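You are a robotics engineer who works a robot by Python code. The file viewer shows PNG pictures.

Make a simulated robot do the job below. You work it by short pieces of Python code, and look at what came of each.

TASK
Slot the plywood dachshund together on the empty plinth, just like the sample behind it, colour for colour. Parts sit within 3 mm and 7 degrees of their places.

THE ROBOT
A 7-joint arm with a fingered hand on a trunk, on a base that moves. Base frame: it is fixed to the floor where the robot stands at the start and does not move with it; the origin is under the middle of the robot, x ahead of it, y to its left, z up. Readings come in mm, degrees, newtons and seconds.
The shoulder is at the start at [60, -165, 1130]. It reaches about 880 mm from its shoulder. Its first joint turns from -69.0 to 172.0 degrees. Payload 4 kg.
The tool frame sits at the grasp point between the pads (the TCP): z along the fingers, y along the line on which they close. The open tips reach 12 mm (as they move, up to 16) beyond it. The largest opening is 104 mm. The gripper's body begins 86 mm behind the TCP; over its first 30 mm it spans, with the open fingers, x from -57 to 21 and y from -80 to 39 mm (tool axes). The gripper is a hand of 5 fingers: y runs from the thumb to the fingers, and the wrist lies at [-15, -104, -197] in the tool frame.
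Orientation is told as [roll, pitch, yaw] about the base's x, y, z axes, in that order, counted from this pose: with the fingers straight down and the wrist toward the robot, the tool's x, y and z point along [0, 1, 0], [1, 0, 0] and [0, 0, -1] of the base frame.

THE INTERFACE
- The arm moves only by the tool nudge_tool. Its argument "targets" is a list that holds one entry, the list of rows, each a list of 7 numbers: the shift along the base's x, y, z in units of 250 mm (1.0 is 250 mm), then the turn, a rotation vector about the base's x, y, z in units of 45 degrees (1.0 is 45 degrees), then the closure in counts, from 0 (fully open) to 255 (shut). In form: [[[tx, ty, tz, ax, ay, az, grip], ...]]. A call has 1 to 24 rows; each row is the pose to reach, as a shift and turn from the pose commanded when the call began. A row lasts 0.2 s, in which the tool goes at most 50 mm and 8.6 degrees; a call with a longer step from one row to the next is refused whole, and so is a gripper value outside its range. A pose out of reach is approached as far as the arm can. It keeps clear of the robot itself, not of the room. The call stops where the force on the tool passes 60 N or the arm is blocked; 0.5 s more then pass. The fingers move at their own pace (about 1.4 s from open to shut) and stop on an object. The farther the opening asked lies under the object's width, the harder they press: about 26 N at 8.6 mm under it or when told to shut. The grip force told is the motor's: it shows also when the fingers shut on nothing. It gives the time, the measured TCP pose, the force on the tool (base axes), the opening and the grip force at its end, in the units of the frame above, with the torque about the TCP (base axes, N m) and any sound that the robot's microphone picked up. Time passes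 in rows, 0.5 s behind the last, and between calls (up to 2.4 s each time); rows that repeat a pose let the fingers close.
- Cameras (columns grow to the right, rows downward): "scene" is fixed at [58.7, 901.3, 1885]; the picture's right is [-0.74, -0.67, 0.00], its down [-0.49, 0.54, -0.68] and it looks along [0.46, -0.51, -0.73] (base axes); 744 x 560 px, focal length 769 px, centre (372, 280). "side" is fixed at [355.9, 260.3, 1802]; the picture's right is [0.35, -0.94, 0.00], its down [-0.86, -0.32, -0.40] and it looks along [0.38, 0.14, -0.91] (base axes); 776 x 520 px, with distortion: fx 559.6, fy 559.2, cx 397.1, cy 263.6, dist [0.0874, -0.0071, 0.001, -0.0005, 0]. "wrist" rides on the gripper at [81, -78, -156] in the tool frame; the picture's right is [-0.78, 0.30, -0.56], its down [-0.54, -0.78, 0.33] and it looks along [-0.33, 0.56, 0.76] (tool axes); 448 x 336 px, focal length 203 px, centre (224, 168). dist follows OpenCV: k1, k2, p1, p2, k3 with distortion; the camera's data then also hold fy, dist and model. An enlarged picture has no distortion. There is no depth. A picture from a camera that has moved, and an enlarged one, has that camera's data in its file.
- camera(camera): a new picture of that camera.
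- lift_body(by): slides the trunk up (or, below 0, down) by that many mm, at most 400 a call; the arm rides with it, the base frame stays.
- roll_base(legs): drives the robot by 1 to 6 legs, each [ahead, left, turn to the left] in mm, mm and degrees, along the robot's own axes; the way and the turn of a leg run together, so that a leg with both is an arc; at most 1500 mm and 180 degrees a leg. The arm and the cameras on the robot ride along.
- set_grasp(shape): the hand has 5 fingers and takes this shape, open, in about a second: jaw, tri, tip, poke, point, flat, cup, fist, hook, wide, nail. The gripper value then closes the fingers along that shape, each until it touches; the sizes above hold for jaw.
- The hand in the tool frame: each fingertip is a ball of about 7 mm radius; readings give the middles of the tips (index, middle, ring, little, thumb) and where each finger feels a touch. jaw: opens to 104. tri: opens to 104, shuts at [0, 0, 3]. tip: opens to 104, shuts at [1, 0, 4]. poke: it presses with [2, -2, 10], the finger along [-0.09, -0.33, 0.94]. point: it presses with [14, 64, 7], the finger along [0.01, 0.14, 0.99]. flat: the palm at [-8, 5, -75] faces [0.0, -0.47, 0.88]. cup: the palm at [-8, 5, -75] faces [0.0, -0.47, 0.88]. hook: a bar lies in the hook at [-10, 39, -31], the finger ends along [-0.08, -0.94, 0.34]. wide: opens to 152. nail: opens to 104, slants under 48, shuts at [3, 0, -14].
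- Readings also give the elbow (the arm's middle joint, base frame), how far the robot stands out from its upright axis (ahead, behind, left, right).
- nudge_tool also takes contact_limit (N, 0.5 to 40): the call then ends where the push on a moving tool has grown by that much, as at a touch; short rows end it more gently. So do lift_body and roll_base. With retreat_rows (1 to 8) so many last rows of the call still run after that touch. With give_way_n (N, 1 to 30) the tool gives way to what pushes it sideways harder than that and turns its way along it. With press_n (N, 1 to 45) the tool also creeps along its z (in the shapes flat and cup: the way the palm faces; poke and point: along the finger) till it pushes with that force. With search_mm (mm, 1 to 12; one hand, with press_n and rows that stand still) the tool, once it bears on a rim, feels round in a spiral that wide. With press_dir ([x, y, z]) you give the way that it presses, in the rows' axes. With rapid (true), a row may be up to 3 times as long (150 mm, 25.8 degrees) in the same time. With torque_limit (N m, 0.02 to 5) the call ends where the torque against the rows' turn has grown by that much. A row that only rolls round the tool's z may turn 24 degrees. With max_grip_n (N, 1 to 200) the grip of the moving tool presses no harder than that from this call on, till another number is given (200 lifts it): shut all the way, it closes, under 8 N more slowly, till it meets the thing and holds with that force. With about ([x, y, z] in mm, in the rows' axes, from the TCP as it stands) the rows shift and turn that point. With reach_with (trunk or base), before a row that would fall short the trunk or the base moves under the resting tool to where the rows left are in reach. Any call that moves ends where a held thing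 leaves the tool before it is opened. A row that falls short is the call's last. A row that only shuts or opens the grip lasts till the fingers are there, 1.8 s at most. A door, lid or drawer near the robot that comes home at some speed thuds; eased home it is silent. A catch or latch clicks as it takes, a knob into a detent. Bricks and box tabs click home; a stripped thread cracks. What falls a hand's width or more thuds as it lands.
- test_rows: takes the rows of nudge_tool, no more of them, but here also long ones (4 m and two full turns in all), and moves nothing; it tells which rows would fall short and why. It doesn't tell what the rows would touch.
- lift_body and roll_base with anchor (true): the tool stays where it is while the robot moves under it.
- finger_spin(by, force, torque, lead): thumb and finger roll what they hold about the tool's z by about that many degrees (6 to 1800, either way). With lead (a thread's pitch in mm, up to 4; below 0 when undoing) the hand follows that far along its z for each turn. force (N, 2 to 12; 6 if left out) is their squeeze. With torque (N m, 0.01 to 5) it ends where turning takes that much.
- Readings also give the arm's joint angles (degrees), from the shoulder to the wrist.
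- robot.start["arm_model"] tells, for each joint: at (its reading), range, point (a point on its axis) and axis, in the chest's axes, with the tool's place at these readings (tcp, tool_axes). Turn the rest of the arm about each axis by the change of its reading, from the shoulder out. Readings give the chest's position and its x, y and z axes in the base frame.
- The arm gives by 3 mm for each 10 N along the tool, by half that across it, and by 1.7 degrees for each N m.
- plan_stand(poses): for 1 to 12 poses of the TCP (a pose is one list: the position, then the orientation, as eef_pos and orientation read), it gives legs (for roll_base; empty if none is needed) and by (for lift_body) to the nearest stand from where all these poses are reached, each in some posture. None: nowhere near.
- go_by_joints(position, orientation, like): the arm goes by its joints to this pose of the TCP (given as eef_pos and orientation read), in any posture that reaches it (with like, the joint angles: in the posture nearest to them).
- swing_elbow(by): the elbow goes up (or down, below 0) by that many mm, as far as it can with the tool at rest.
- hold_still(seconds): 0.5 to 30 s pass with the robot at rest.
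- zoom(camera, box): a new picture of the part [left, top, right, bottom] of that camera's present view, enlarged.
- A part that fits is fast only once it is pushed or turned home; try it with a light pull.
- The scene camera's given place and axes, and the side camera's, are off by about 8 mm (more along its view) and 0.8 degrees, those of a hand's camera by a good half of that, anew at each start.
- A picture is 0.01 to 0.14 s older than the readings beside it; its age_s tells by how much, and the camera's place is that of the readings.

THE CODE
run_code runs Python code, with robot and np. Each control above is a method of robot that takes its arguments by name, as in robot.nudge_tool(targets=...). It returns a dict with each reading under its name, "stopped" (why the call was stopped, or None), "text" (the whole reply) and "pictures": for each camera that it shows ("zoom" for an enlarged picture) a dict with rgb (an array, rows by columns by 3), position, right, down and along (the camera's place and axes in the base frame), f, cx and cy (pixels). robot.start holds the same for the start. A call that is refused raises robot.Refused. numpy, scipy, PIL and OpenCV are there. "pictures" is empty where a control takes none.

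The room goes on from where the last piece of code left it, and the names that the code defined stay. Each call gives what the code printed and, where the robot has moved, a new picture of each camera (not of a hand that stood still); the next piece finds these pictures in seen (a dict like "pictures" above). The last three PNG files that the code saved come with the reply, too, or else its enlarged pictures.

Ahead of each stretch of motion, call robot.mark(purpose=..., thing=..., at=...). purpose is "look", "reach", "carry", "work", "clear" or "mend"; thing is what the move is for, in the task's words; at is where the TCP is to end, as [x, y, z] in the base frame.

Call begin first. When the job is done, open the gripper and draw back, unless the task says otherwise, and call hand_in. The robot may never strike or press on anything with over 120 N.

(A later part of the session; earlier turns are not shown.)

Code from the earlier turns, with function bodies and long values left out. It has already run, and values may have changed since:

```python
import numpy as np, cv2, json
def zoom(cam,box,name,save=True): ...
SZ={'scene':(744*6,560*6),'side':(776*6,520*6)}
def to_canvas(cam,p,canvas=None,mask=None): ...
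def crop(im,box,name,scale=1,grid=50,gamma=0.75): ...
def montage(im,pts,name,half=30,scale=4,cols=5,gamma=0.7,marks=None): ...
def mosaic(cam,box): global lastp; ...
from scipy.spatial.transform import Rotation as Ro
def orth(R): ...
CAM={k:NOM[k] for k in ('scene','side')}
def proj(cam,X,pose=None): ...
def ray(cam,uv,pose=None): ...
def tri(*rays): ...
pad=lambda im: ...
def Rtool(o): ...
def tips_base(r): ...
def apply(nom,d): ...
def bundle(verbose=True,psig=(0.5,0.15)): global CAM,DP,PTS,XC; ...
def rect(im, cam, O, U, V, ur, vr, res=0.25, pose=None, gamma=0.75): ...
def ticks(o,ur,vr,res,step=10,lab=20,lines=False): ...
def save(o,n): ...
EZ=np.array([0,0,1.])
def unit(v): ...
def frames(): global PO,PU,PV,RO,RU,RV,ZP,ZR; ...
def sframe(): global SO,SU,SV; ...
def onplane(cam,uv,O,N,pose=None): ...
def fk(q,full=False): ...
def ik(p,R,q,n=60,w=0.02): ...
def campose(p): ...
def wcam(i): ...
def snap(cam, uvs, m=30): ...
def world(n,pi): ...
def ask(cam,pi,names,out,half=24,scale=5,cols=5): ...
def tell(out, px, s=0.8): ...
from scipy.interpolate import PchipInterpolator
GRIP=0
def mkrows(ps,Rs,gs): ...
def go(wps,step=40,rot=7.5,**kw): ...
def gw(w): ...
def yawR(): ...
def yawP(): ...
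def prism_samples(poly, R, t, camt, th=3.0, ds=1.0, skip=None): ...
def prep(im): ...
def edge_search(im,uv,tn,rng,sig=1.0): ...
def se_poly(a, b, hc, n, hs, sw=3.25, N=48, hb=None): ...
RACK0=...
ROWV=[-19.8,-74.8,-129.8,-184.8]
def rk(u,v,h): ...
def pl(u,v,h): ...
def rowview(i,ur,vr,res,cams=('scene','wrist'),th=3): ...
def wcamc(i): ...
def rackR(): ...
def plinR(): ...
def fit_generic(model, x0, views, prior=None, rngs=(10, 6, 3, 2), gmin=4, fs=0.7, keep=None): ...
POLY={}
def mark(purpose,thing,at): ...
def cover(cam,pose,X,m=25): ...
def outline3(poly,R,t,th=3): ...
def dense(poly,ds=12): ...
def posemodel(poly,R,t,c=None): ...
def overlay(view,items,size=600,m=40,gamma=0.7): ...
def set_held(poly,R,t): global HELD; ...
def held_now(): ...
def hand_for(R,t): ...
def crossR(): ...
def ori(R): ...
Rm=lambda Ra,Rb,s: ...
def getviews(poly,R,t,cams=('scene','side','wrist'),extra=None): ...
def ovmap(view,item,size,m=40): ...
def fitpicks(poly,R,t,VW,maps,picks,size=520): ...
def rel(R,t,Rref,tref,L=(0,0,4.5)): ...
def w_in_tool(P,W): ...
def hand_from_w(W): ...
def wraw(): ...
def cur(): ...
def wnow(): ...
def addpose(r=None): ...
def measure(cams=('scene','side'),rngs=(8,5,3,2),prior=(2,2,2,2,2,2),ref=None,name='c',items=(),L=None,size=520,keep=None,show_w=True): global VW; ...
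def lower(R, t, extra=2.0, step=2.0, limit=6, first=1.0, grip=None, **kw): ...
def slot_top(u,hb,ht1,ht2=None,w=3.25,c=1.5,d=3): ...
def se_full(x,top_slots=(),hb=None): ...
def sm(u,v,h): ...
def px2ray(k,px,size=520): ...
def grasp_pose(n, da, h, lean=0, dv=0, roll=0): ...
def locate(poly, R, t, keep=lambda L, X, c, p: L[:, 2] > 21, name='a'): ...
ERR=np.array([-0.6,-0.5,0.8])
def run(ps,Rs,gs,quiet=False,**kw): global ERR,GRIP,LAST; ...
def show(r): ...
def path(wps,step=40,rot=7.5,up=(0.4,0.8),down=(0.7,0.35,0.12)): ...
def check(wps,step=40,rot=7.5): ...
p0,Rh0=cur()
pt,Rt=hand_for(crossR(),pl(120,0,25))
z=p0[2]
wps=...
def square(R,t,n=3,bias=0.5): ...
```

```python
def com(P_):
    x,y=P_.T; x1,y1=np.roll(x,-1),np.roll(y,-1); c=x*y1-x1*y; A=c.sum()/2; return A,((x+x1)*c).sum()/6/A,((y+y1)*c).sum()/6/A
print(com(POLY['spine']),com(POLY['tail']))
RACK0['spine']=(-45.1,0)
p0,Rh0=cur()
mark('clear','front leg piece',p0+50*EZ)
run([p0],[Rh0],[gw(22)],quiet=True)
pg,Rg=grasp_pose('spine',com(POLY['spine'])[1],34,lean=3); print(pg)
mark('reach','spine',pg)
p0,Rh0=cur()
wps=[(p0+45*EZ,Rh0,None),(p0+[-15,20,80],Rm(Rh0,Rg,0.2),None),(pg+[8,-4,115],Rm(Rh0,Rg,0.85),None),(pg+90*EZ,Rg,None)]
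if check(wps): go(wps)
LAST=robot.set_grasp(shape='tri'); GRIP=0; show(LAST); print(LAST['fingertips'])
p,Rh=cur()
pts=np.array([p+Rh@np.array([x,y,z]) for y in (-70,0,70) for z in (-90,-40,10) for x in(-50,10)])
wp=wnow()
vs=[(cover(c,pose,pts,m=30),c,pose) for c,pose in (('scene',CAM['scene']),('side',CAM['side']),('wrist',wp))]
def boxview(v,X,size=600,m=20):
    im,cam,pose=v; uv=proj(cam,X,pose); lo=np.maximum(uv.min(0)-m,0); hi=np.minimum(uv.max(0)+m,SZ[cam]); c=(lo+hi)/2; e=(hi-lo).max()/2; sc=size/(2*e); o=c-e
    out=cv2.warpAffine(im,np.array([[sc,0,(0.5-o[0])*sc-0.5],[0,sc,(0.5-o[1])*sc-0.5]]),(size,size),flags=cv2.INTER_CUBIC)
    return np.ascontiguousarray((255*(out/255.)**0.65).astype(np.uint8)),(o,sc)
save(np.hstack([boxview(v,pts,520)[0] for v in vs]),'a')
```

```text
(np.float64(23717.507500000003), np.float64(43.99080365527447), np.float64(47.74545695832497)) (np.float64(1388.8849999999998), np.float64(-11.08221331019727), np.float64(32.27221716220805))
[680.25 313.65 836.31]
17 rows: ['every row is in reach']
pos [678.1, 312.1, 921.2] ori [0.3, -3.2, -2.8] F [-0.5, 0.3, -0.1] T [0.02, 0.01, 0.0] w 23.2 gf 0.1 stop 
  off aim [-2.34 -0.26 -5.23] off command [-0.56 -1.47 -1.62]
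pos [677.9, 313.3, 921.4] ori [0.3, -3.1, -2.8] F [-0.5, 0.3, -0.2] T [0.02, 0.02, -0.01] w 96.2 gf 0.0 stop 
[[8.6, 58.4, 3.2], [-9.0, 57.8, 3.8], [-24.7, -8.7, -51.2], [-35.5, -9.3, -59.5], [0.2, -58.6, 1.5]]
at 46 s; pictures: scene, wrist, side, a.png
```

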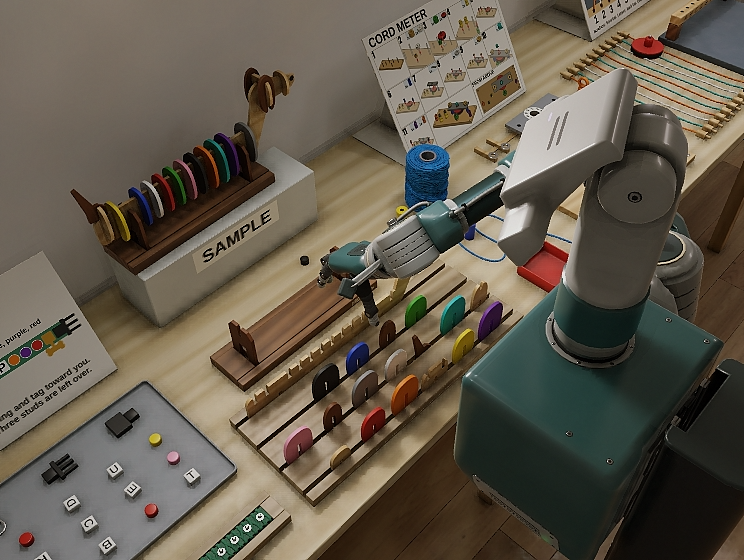

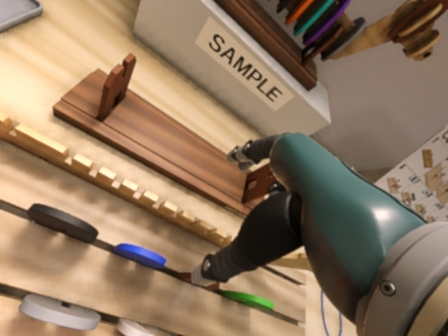

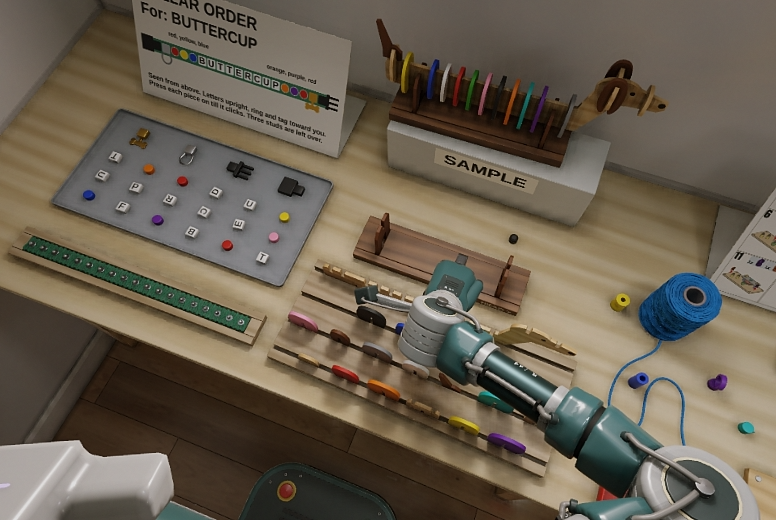

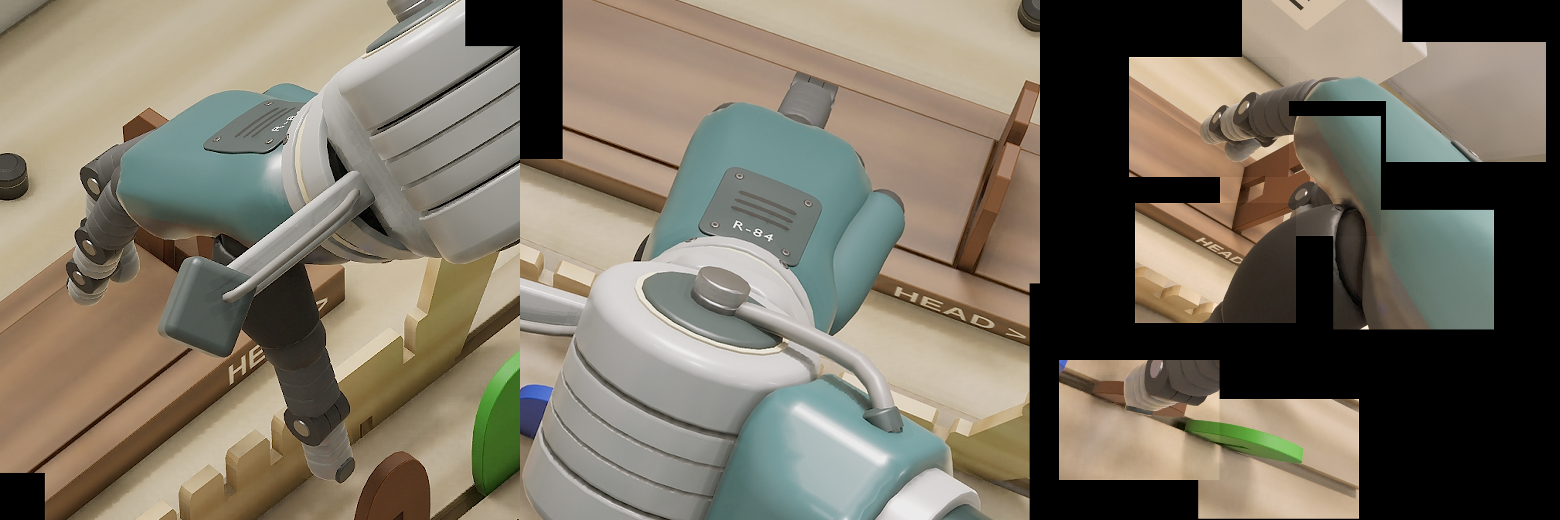

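```python
im=mosaic('wrist',[240,150,330,230])
c=crop(im,[1440,900,1980,1380],None,1.8,50,gamma=0.55)
for z in (-20,-30,-40,-50,-60):
    for y in (-10,0,10,20):
        u=(proj('wrist',p+Rh@[-18,y,z],wp)-[1440,900])*1.8; cv2.circle(c,(int(u[0]),int(u[1])),2,(0,255,0),-1); cv2.putText(c,'%d,%d'%(y,z),(int(u[0])+3,int(u[1])),0,0.35,(0,255,0),1)
save(c,'a')
```

```text
at 46 s; pictures: a.png
```

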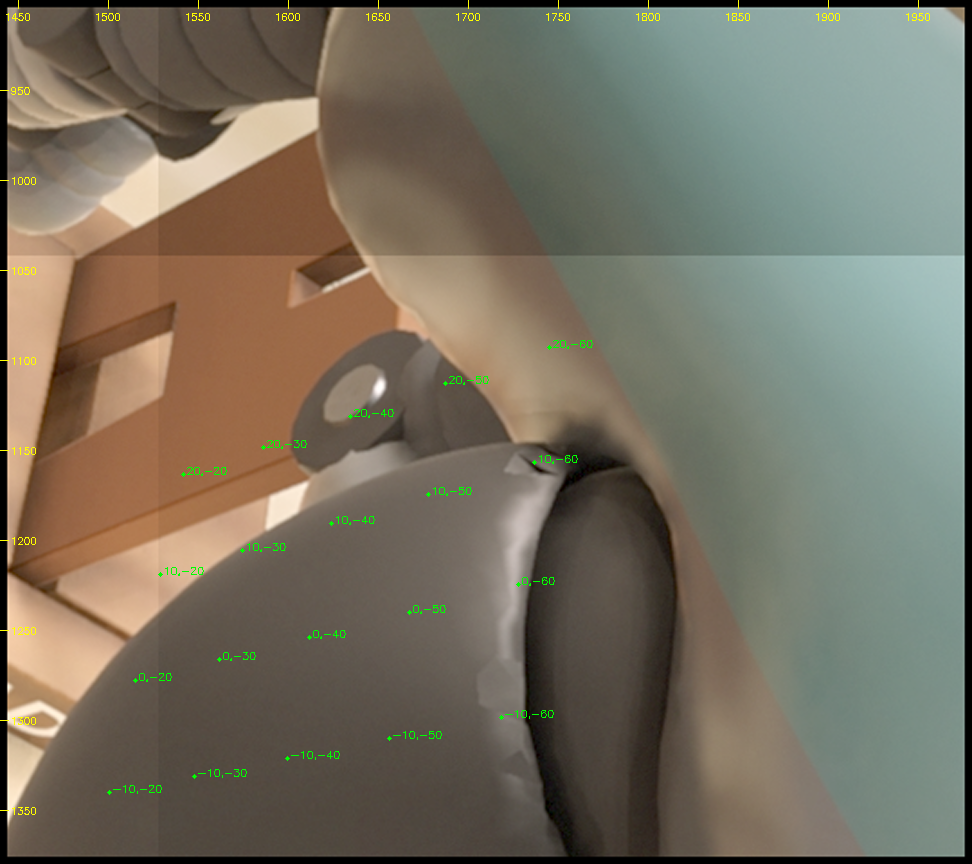

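```python
pg,Rg=grasp_pose('spine',44.0,36,lean=5)
mark('reach','spine',pg)
p0,Rh0=cur(); pg2=pg+np.clip(ERR,-2,2)*0.5
hs=p0[2]-np.array([3,8,14,21,29,38,48,58,67,74,79,0]); hs[-1]=pg2[2]; print(hs,pg2)
ss=np.clip(np.arange(1,13)/5,0,1)
run([np.r_[(p0+(pg2-p0)*s)[:2],z] for s,z in zip(ss,hs)],[Rm(Rh0,Rg,s) for s in ss],[gw(22)]*12); print(LAST['fingertips'])
sub=POLY['spine']
wp=wnow(); Rs_,ts_=rackR(),rk(-45.1,ROWV[0],0)
pts=np.array([ts_+Rs_@[a,0,h] for a in range(-100,61,20) for h in (20,60)])
vw=(cover('wrist',wp,pts,m=40),'wrist',wp)
md=posemodel(sub,Rs_,ts_,c=(44,0,36)); x,info,sd=fit_generic(md,np.zeros(6),[vw],prior=np.array([2,2,2,.15,.15,.15]),keep=lambda L,X,c,p:(L[:,2]>21)&(L[:,0]>-100)&(L[:,0]<30))
_,Rf,tf=md(x); p,Rh=cur(); print(x,info,'grasp point in tool',Rh.T@(tf+Rf@[44,0,36]-p))
save(boxview(vw,pts,800)[0],'a')
```

```text
[918.62 913.62 907.62 900.62 892.62 883.62 873.62 863.62 854.62 847.62 842.62 837.5 ] [679.87 312.91 837.5 ]
pos [679.5, 313.1, 839.0] ori [-0.1, -4.8, -2.9] F [0.1, 0.1, 0.3] T [-0.02, -0.01, 0.0] w 20.2 gf 0.1 stop 
  off aim [0.32 0.05 0.8 ] off command [-0.24 -1.42 -0.82]
[[9.4, 17.4, 4.4], [-9.4, 18.1, 3.8], [-25.2, -6.5, -55.7], [-37.5, -8.0, -62.0], [0.4, -17.9, 2.6]]
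[ 0.13 -0.03  0.59  0.09  0.05 -0.01] [('wrist', 436, 342)] grasp point in tool [ 0.56 -0.04  2.4 ]
at 49 s; pictures: scene, wrist, side, a.png
```

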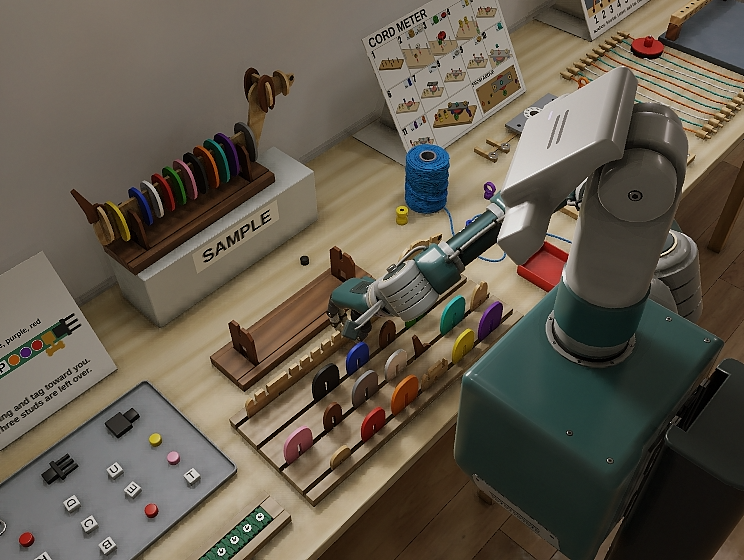

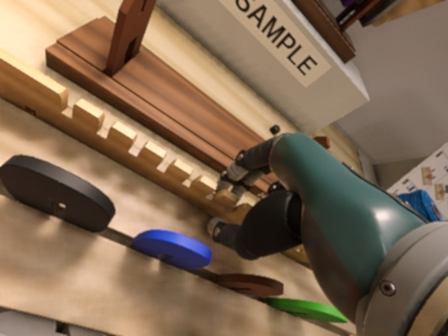

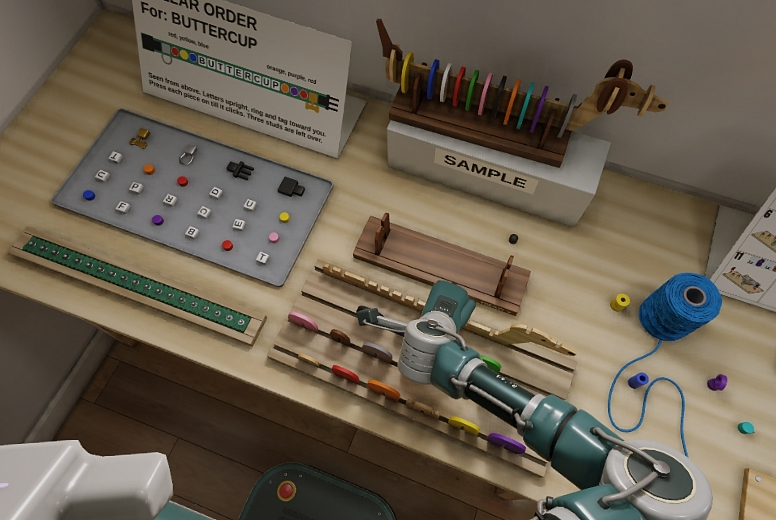

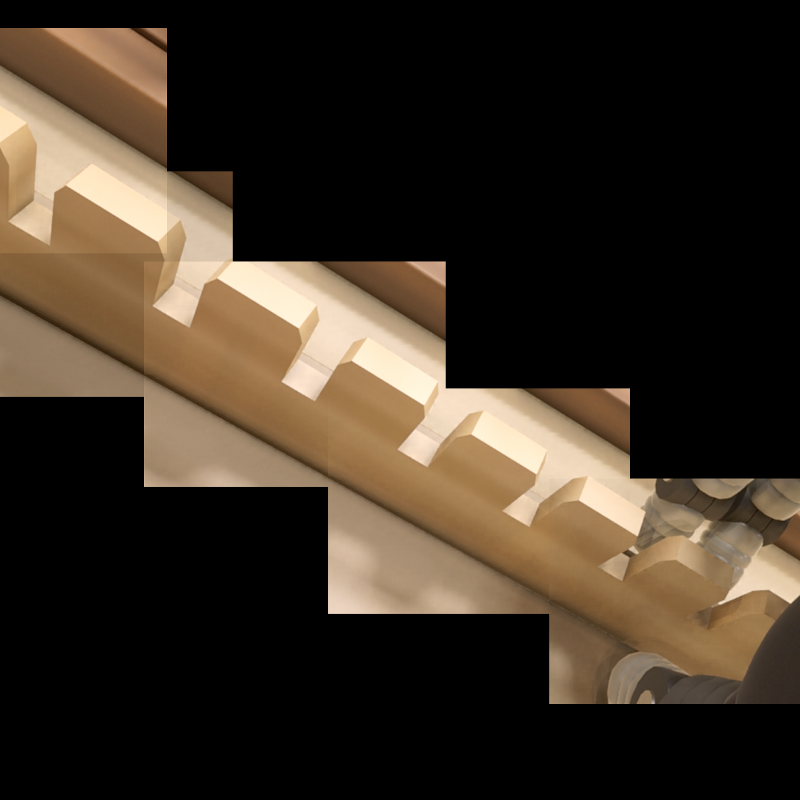

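```python
p0,Rh0=cur()
run([p0],[Rh0],[255]); print(LAST['fingertips'])
if abs(LAST['ft_torque'][2])<0.09:
    set_held(POLY['spine'],rackR(),rk(-45.1,ROWV[0],0))
    p0,Rh0=cur()
    mark('carry','spine',hand_for(plinR(),pl(0,0,49.6))[0])
    dz=[3,8,15,25,40,58,76,92,104,111,114]
    run([p0+d*EZ for d in dz],[Rh0]*len(dz),[255]*len(dz)); print(LAST['fingertips'])
```

```text
pos [679.4, 312.4, 838.2] ori [-0.1, -4.8, -2.9] F [0.41, -0.07, 0.33] T [-0.02, -0.03, -0.02] w 0.1 gf 26.3 stop 
    ['touch: [[10.5, 1.9, 3.4], [-9.1, 2.1, 3.9], -, -, [1.2, -4.0, 3.3]]']
  off aim [ 0.42  0.62 -1.62] off command [ 0.18 -0.8  -2.45]
[[10.3, 5.6, 3.8], [-10.1, 5.7, 2.9], [-24.8, -6.5, -60.2], [-35.2, -8.0, -66.1], [1.1, -8.9, 3.3]]
pos [678.8, 313.2, 952.2] ori [0.0, -4.9, -2.7] F [1.2, 0.6, -1.3] T [0.0, -0.02, 0.0] w 0.1 gf 26.2 stop 
    ['touch: [[8.1, 2.2, 4.6], [-7.9, 2.3, 2.6], -, -, [0.8, -3.3, 3.0]]']
  off aim [-1.02 -0.6   1.97] off command [-0.84 -1.4  -0.47]
[[8.4, 5.6, 4.7], [-8.4, 5.8, 2.5], [-25.7, -5.3, -65.9], [-37.1, -4.9, -70.0], [1.1, -8.9, 3.3]]
at 53 s; pictures: scene, wrist, side
```

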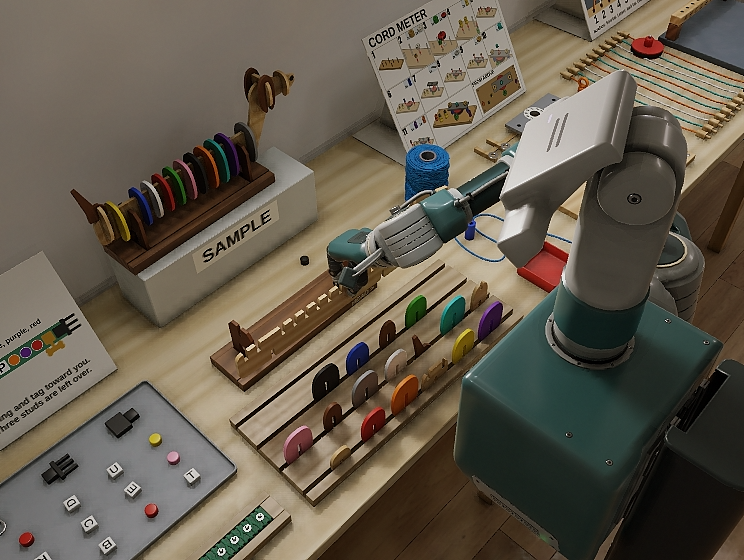

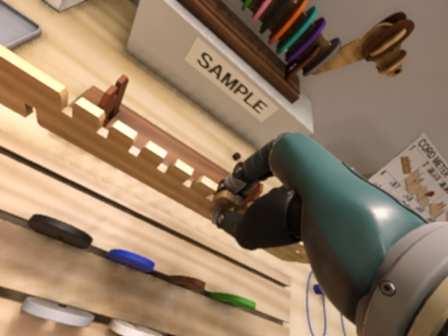

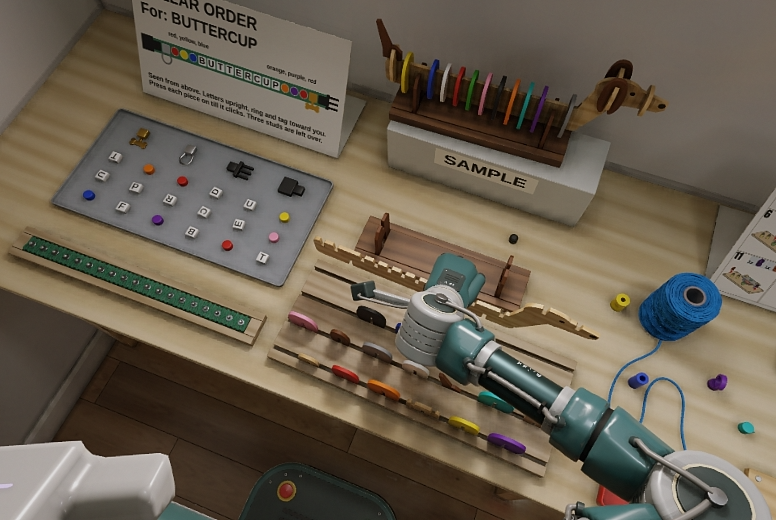

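```python
def wide(view,items,W=1400,m=60,gamma=0.7,ds=2.0):
    im,cam,pose=view; allp=np.vstack([proj(cam,outline3(p,R,t)[0],pose) for p,R,t in items])
    lo=np.maximum(allp.min(0)-m,0); hi=np.minimum(allp.max(0)+m,SZ[cam]); sc=min(W/(hi-lo)[0],1000/(hi-lo)[1]); o=lo
    out=cv2.warpAffine(im,np.array([[sc,0,(0.5-o[0])*sc-0.5],[0,sc,(0.5-o[1])*sc-0.5]]),tuple(((hi-lo)*sc).astype(int)),flags=cv2.INTER_CUBIC); out=np.ascontiguousarray((255*(out/255.)**gamma).astype(np.uint8))
    for k,(p,R,t) in enumerate(items):
        L,T=prism_samples(p,R,t,pose[0],ds=ds)
        if len(L)==0: continue
        for u in (proj(cam,t+L@R.T,pose)-o)*sc-0.5: cv2.circle(out,(int(round(u[0]*4)),int(round(u[1]*4))),3,[(0,255,0),(255,0,255),(0,255,255)][k%3],-1,cv2.LINE_AA,2)
    return out,(o,sc)
R,t=held_now()
VW=getviews(POLY['spine'],R,t,('scene','side'),extra=np.vstack([outline3(dense(POLY['leg']),crossR(),pl(u,0,2.3))[0] for u in(-120,120)]+[outline3(dense(POLY['spine']),R,t+d*EZ)[0] for d in(-15,15)]))
maps=[]
for v,n in zip(VW,'ab'):
    o,mp=wide(v,[(POLY['spine'],R,t)],m=100); save(o,n); maps.append(mp)
LEG={}
for n,u in (('legR',-120),('legF',120)):
    md=posemodel(POLY['leg'],crossR(),pl(u,0,2.3)); x,info,sd=fit_generic(md,np.zeros(6),VW,prior=np.array([1,1,1,2,.5,.5]),rngs=(8,5,3,2),keep=lambda L,X,c,p:L[:,2]>22)
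    LEG[n]=md(x); print(n,x,info,'top',rel(*md(x)[1:],crossR(),pl(u,0,2.3),L=(0,0,85)))
```

```text
legR [ 0.08  0.25 -0.36 -0.02 -0.03  0.33] [('scene', 309, 265), ('side', 409, 385)] top (array([ 0.07,  0.25, -0.36]), array([-0.02, -0.03,  0.33]))
legF [ 0.29 -0.27 -1.01 -0.18 -0.09  0.18] [('scene', 124, 56), ('side', 292, 206)] top (array([ 0.25, -0.2 , -1.01]), array([-0.18, -0.09,  0.18]))
at 53 s; pictures: a.png, b.png
```

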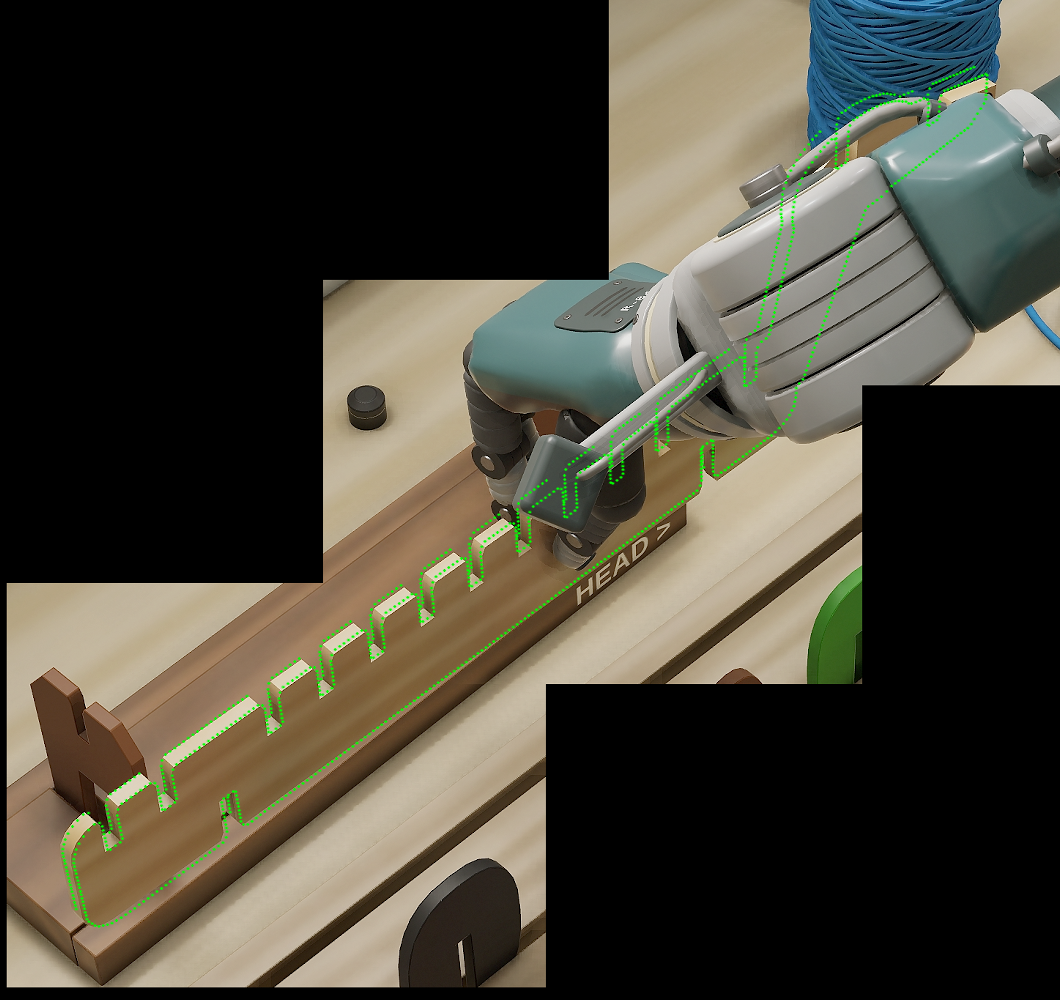

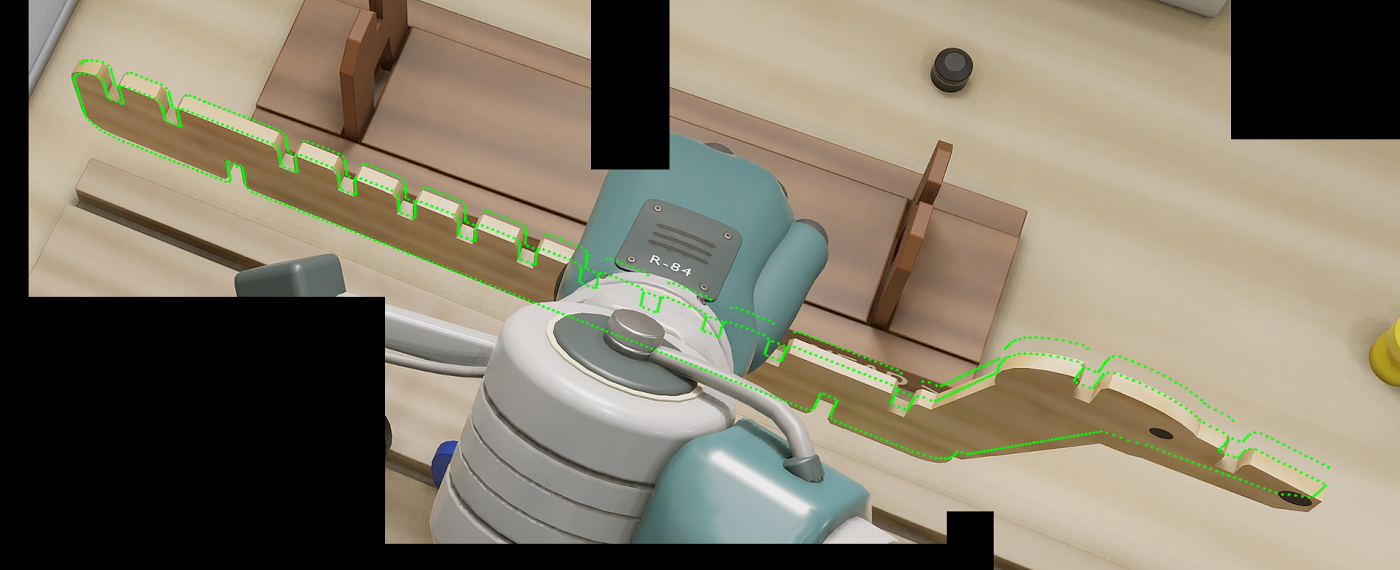

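```python
md=posemodel(POLY['spine'],R,t,c=(44,0,36)); x,info,sd=fit_generic(md,np.zeros(6),VW,prior=np.array([2,2,2,3,2,2]),rngs=(16,10,6,3,2)); print(x,info)
_,Rf,tf=md(x); set_held(POLY['spine'],Rf,tf)
pt,Rt=hand_for(plinR(),pl(0,0,100)); p0,Rh0=cur(); print(pt-p0,ori(Rt))
if info[1][2]>0.55*info[1][1]:
    wps=[(np.r_[(p0+(pt-p0)*0.8)[:2],p0[2]-2],Rm(Rh0,Rt,0.9),None),(pt,Rt,None)]
    if check(wps,step=20): go(wps,step=20)
    def measure_spine(show=True):
        global VW
        R,t=held_now(); VW=getviews(POLY['spine'],R,t,('scene','side'))
        md=posemodel(POLY['spine'],R,t,c=(44,0,36)); x,info,sd=fit_generic(md,np.zeros(6),VW,prior=np.array([2,2,2,2,1,1]),rngs=(12,8,5,3,2)); print(x,info)
        _,Rf,tf=md(x); set_held(POLY['spine'],Rf,tf)
        for u in (-120,120): print(u,rel(Rf,tf,plinR(),pl(0,0,49.6),L=(u,0,4.7)))
        if show:
            for v,n in zip(VW,'ab'): save(wide(v,[(POLY['spine'],Rf,tf)],W=1200)[0],n)
        return Rf,tf
    Rf,tf=measure_spine()
```

```text
[-0.77 -1.4  -0.62  1.45  0.4  -0.42] [('scene', 1527, 1100), ('side', 1753, 1088)]
[108.46 -15.54 -15.29] [-0.53 -3.42 -0.81]
9 rows: ['every row is in reach']
pos [787.7, 297.1, 936.4] ori [-0.4, -3.7, -1.1] F [-0.2, -0.4, -1.4] T [-0.01, 0.01, -0.03] w 0.1 gf 25.9 stop 
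    ['touch: [[6.3, 1.6, 4.2], [-8.6, 2.0, 3.4], -, -, [0.1, -3.8, 3.1]]']
  off aim [ 1.39  0.93 -1.62] off command [ 0.54 -0.47 -2.09]
[ 1.24  1.01  2.2  -0.89  1.05 -1.26] [('scene', 1175, 894), ('side', 1436, 856)]
-120 (array([-0.18,  6.32, 53.77]), array([-0.66,  0.98, -1.49]))
120 (array([-0.3 ,  0.04, 49.69]), array([-0.66,  0.98, -1.49]))
at 55 s; pictures: scene, wrist, side, a.png, b.png
```

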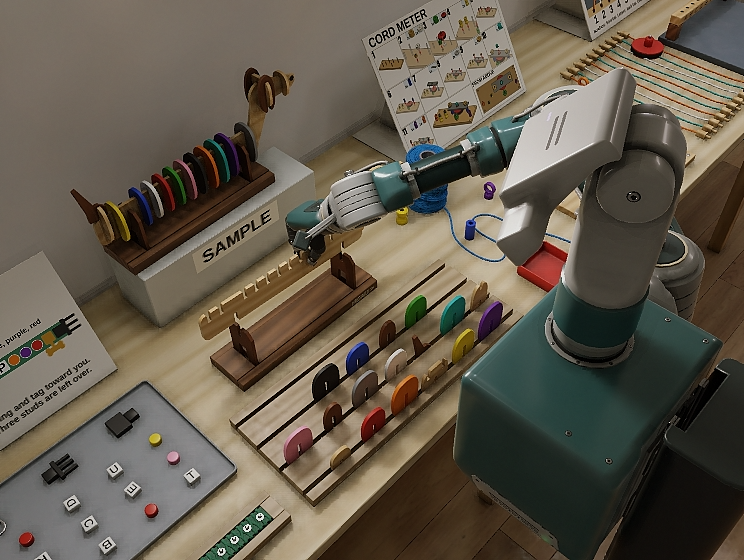

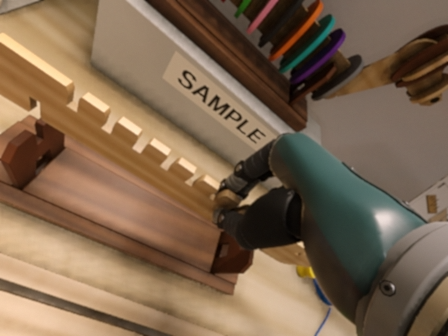

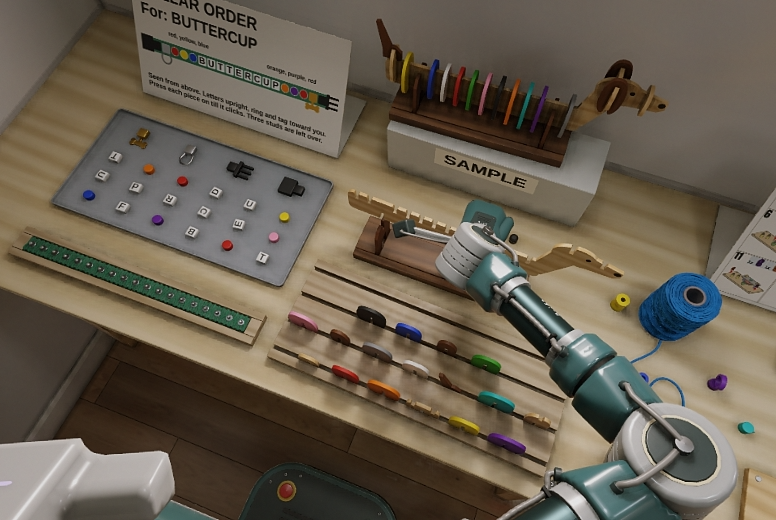

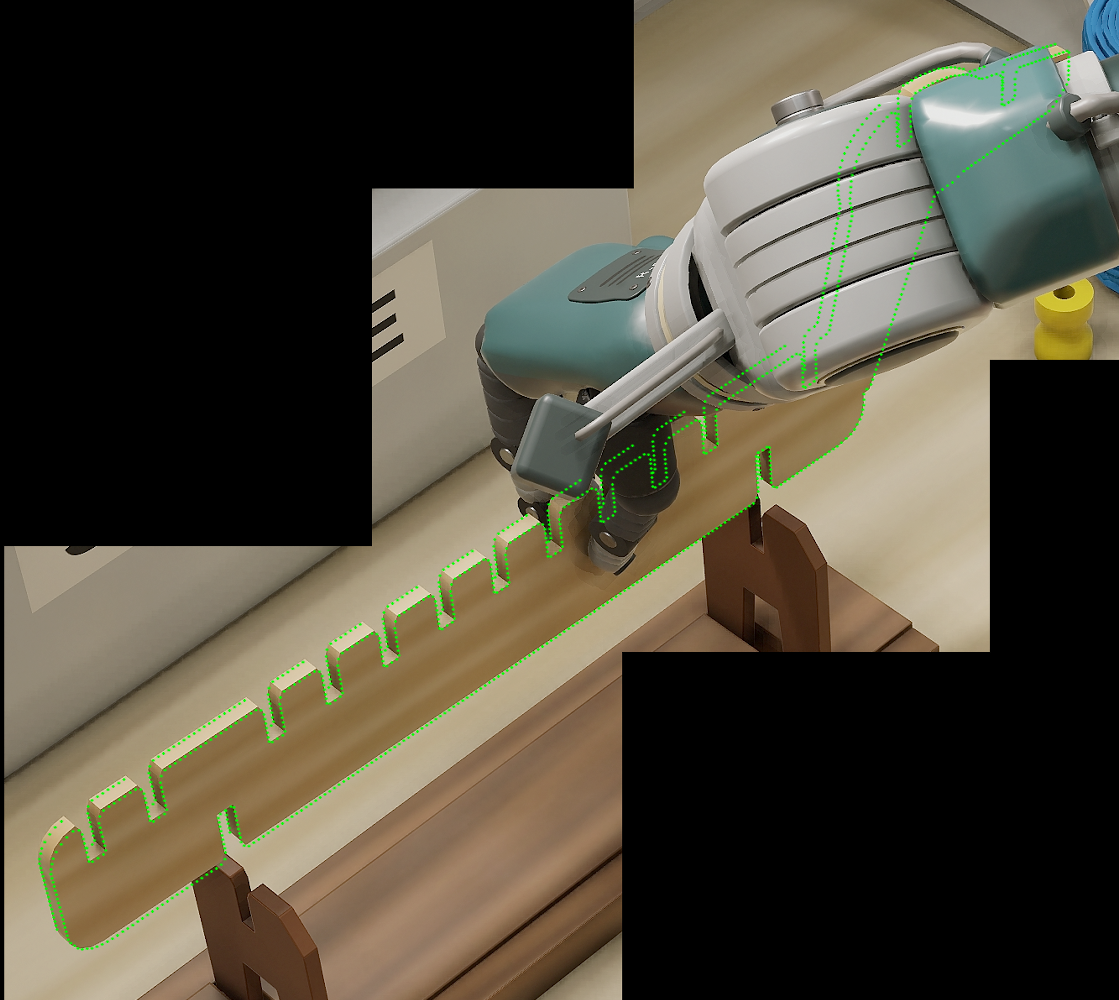

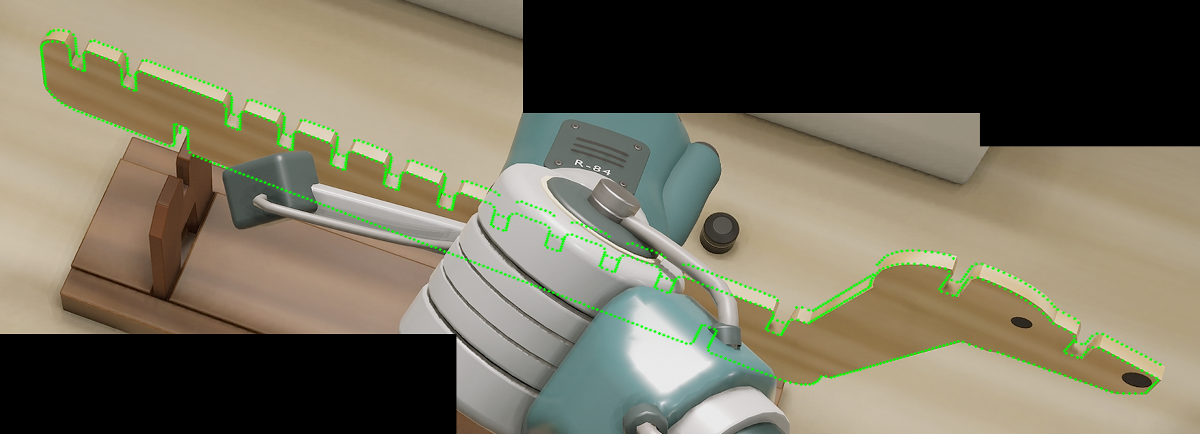

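```python
square(plinR(),pl(0,0.1,49.6+46.5),n=3,bias=0.3)
Rf,tf=measure_spine(); print(LAST['fingertips'])
```

```text
pos [786.9, 298.5, 930.7] ori [-1.4, -4.3, 0.9] F [0.6, -0.2, -0.5] T [-0.01, -0.02, -0.02] w 0.1 gf 26.4 stop 
    ['touch: [[8.2, 1.7, 3.8], [-8.2, 1.9, 3.0], -, -, [0.1, -4.4, 2.8]]']
  off aim [0.36 1.07 1.3 ] off command [ 0.9   0.59 -0.79]
[ 0.16 -0.62 -2.59  0.07 -0.48  1.32] [('scene', 1543, 1267), ('side', 1626, 927)]
-120 (array([-0.44, -4.8 , 43.26]), array([ 0.12, -0.46,  1.7 ]))
120 (array([-0.55,  2.3 , 45.2 ]), array([ 0.12, -0.46,  1.7 ]))
[[8.6, 5.9, 5.3], [-8.0, 5.6, 4.0], [-25.7, -5.3, -65.9], [-37.1, -4.9, -70.0], [-0.3, -7.8, 3.2]]
at 56 s; pictures: scene, wrist, side, a.png, b.png
```

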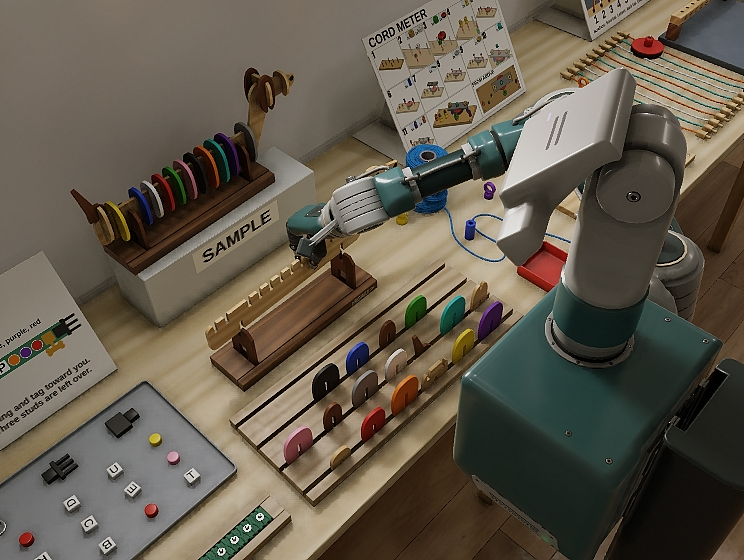

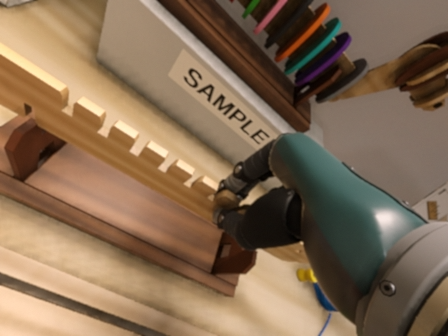

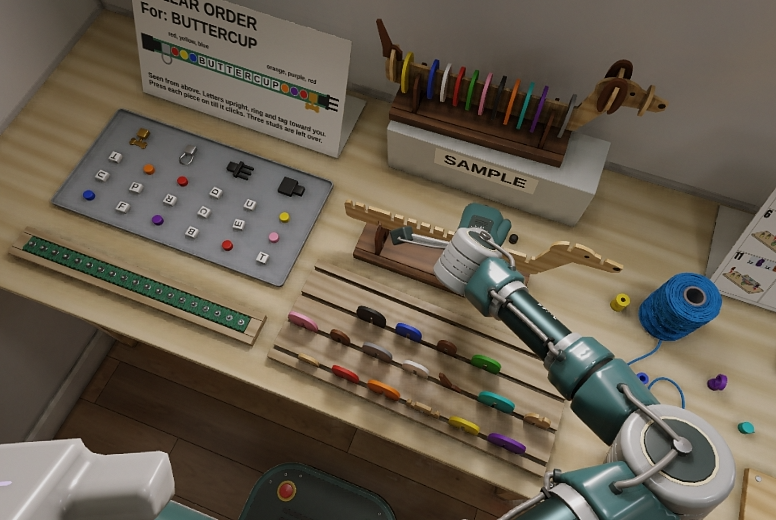

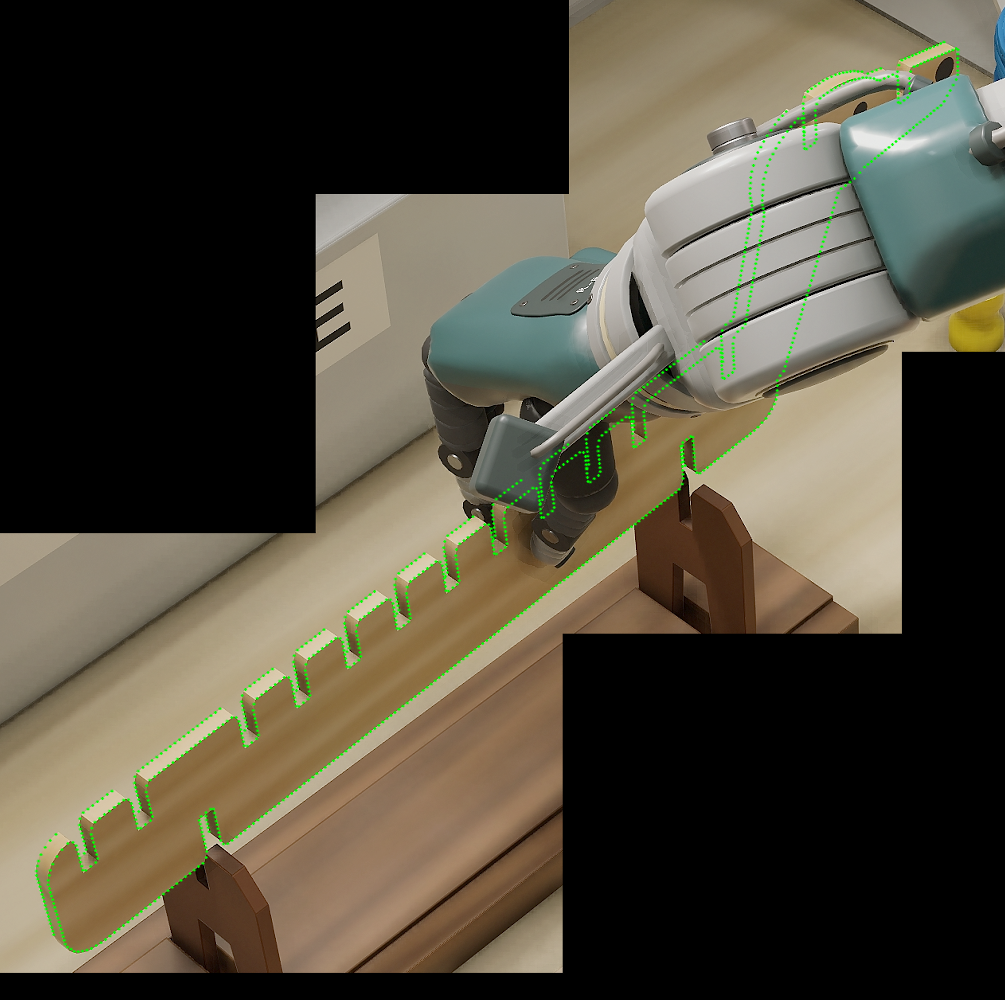

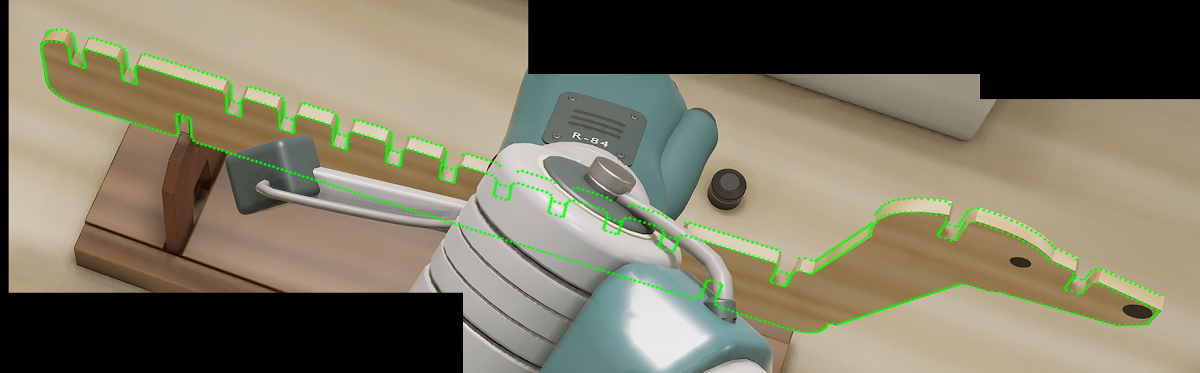

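```python
a0=seen['wrist']['rgb'].astype(int)
r=robot.camera(camera='wrist'); print(np.abs(r['pictures']['wrist']['rgb'][:200,:200].astype(int)-a0[:200,:200]).mean(),LAST['clock'])
LAST=robot.hold_still(seconds=1.0); show(LAST); print(LAST['clock'],LAST['fingertips'])
Rf,tf=measure_spine(False)
wp=wnow(); pts=np.array([tf+Rf@[a,0,h] for a in range(-130,61,20) for h in (5,60)]+[pl(-120,0,95)])
vw=(cover('wrist',wp,pts,m=40),'wrist',wp)
o,mp=boxview(vw,pts,900)
for u in (proj('wrist',tf+prism_samples(POLY['spine'],Rf,tf,wp[0],ds=1.5)[0]@Rf.T,wp)-mp[0])*mp[1]:
    if np.abs(u).max()<3000: cv2.circle(o,(int(u[0]),int(u[1])),1,(0,255,0),-1)
save(o,'a')
```

```text
6.4623 56.4
pos [787.1, 298.6, 931.2] ori [-1.4, -4.4, 0.9] F [0.3, 0.18, -0.9] T [0.01, -0.01, -0.02] w 0.1 gf 25.9 stop 
    ['touch: [[7.9, 2.0, 4.4], [-7.9, 1.6, 3.4], -, -, [0.0, -3.9, 3.1]]']
57.4 [[8.6, 5.9, 5.3], [-8.0, 5.6, 4.0], [-25.7, -5.3, -65.9], [-37.1, -4.9, -70.0], [-0.3, -7.8, 3.2]]
[-0.37  0.14  0.18 -0.15  0.11  0.42] [('scene', 1546, 1290), ('side', 1639, 957)]
-120 (array([-0.98, -5.73, 44.27]), array([ 0. , -0.3,  2.1]))
120 (array([-1.14,  3.08, 45.55]), array([ 0. , -0.3,  2.1]))
at 57 s; pictures: scene, wrist, side, a.png
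```

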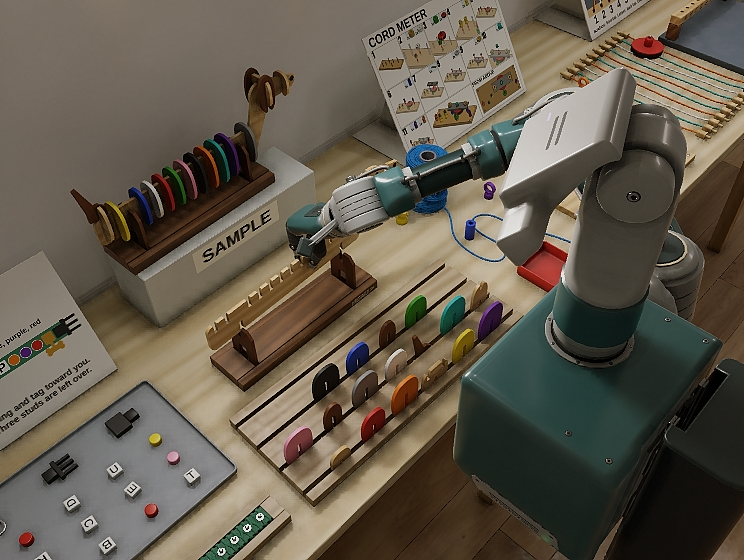

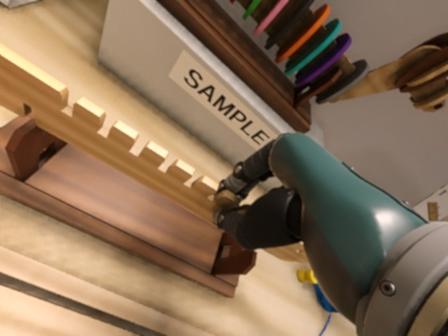

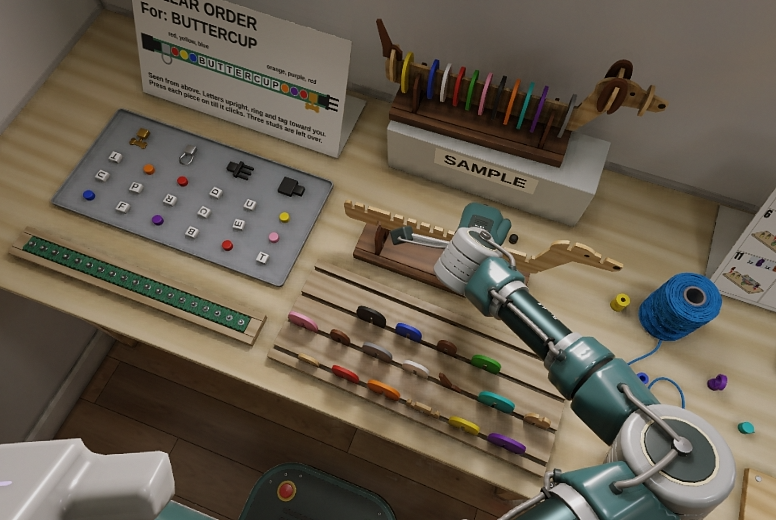

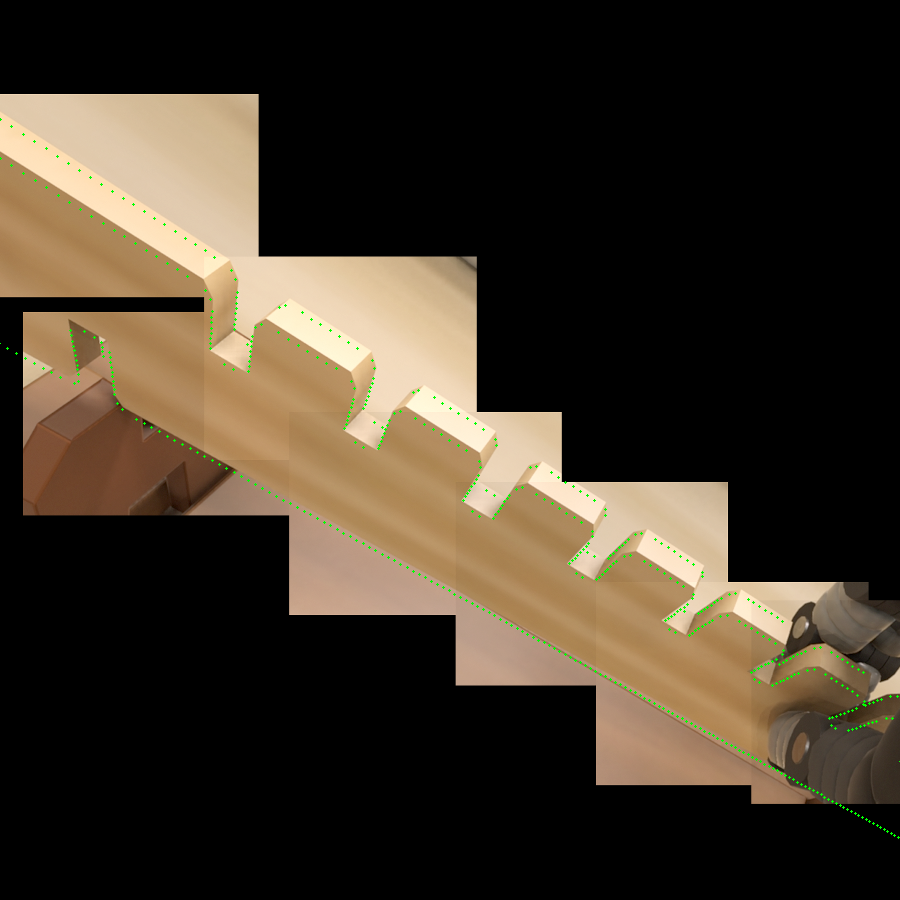

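```python
def glide(R,t,n=7,hold=2):
    pt,Rt=hand_for(R,t); p0,Rh0=cur(); ss=list(0.5-0.5*np.cos(np.pi*np.arange(1,n+1)/n))+[1]*hold
    return run([p0+(pt-p0)*s for s in ss],[Rm(Rh0,Rt,s) for s in ss],[GRIP]*len(ss))
glide(plinR(),pl(0,0.1,49.6+45))
Rf,tf=measure_spine(False)
save(wide(VW[0],[(POLY['spine'],Rf,tf)],W=1200)[0],'a')
```

```text
pos [786.4, 296.3, 931.3] ori [-1.2, -4.2, -1.1] F [0.05, 0.21, -0.76] T [-0.01, -0.03, 0.02] w 0.1 gf 25.9 stop 
    ['touch: [[8.8, 1.7, 4.8], [-9.4, -1.3, 2.3], -, -, [3.3, -5.0, 2.4]]']
  off aim [-2.27 -2.31 -0.21] off command [-1.37 -1.71 -1.  ]
[ 0.93  1.55 -4.31  0.05  0.27  0.14] [('scene', 375, 152), ('side', 396, 161)]
-120 (array([ 3.1 , -1.5 , 41.38]), array([-0.11,  0.32,  0.3 ]))
120 (array([ 3.1 , -0.25, 40.05]), array([-0.11,  0.32,  0.3 ]))
at 60 s; pictures: scene, wrist, side, a.png
```

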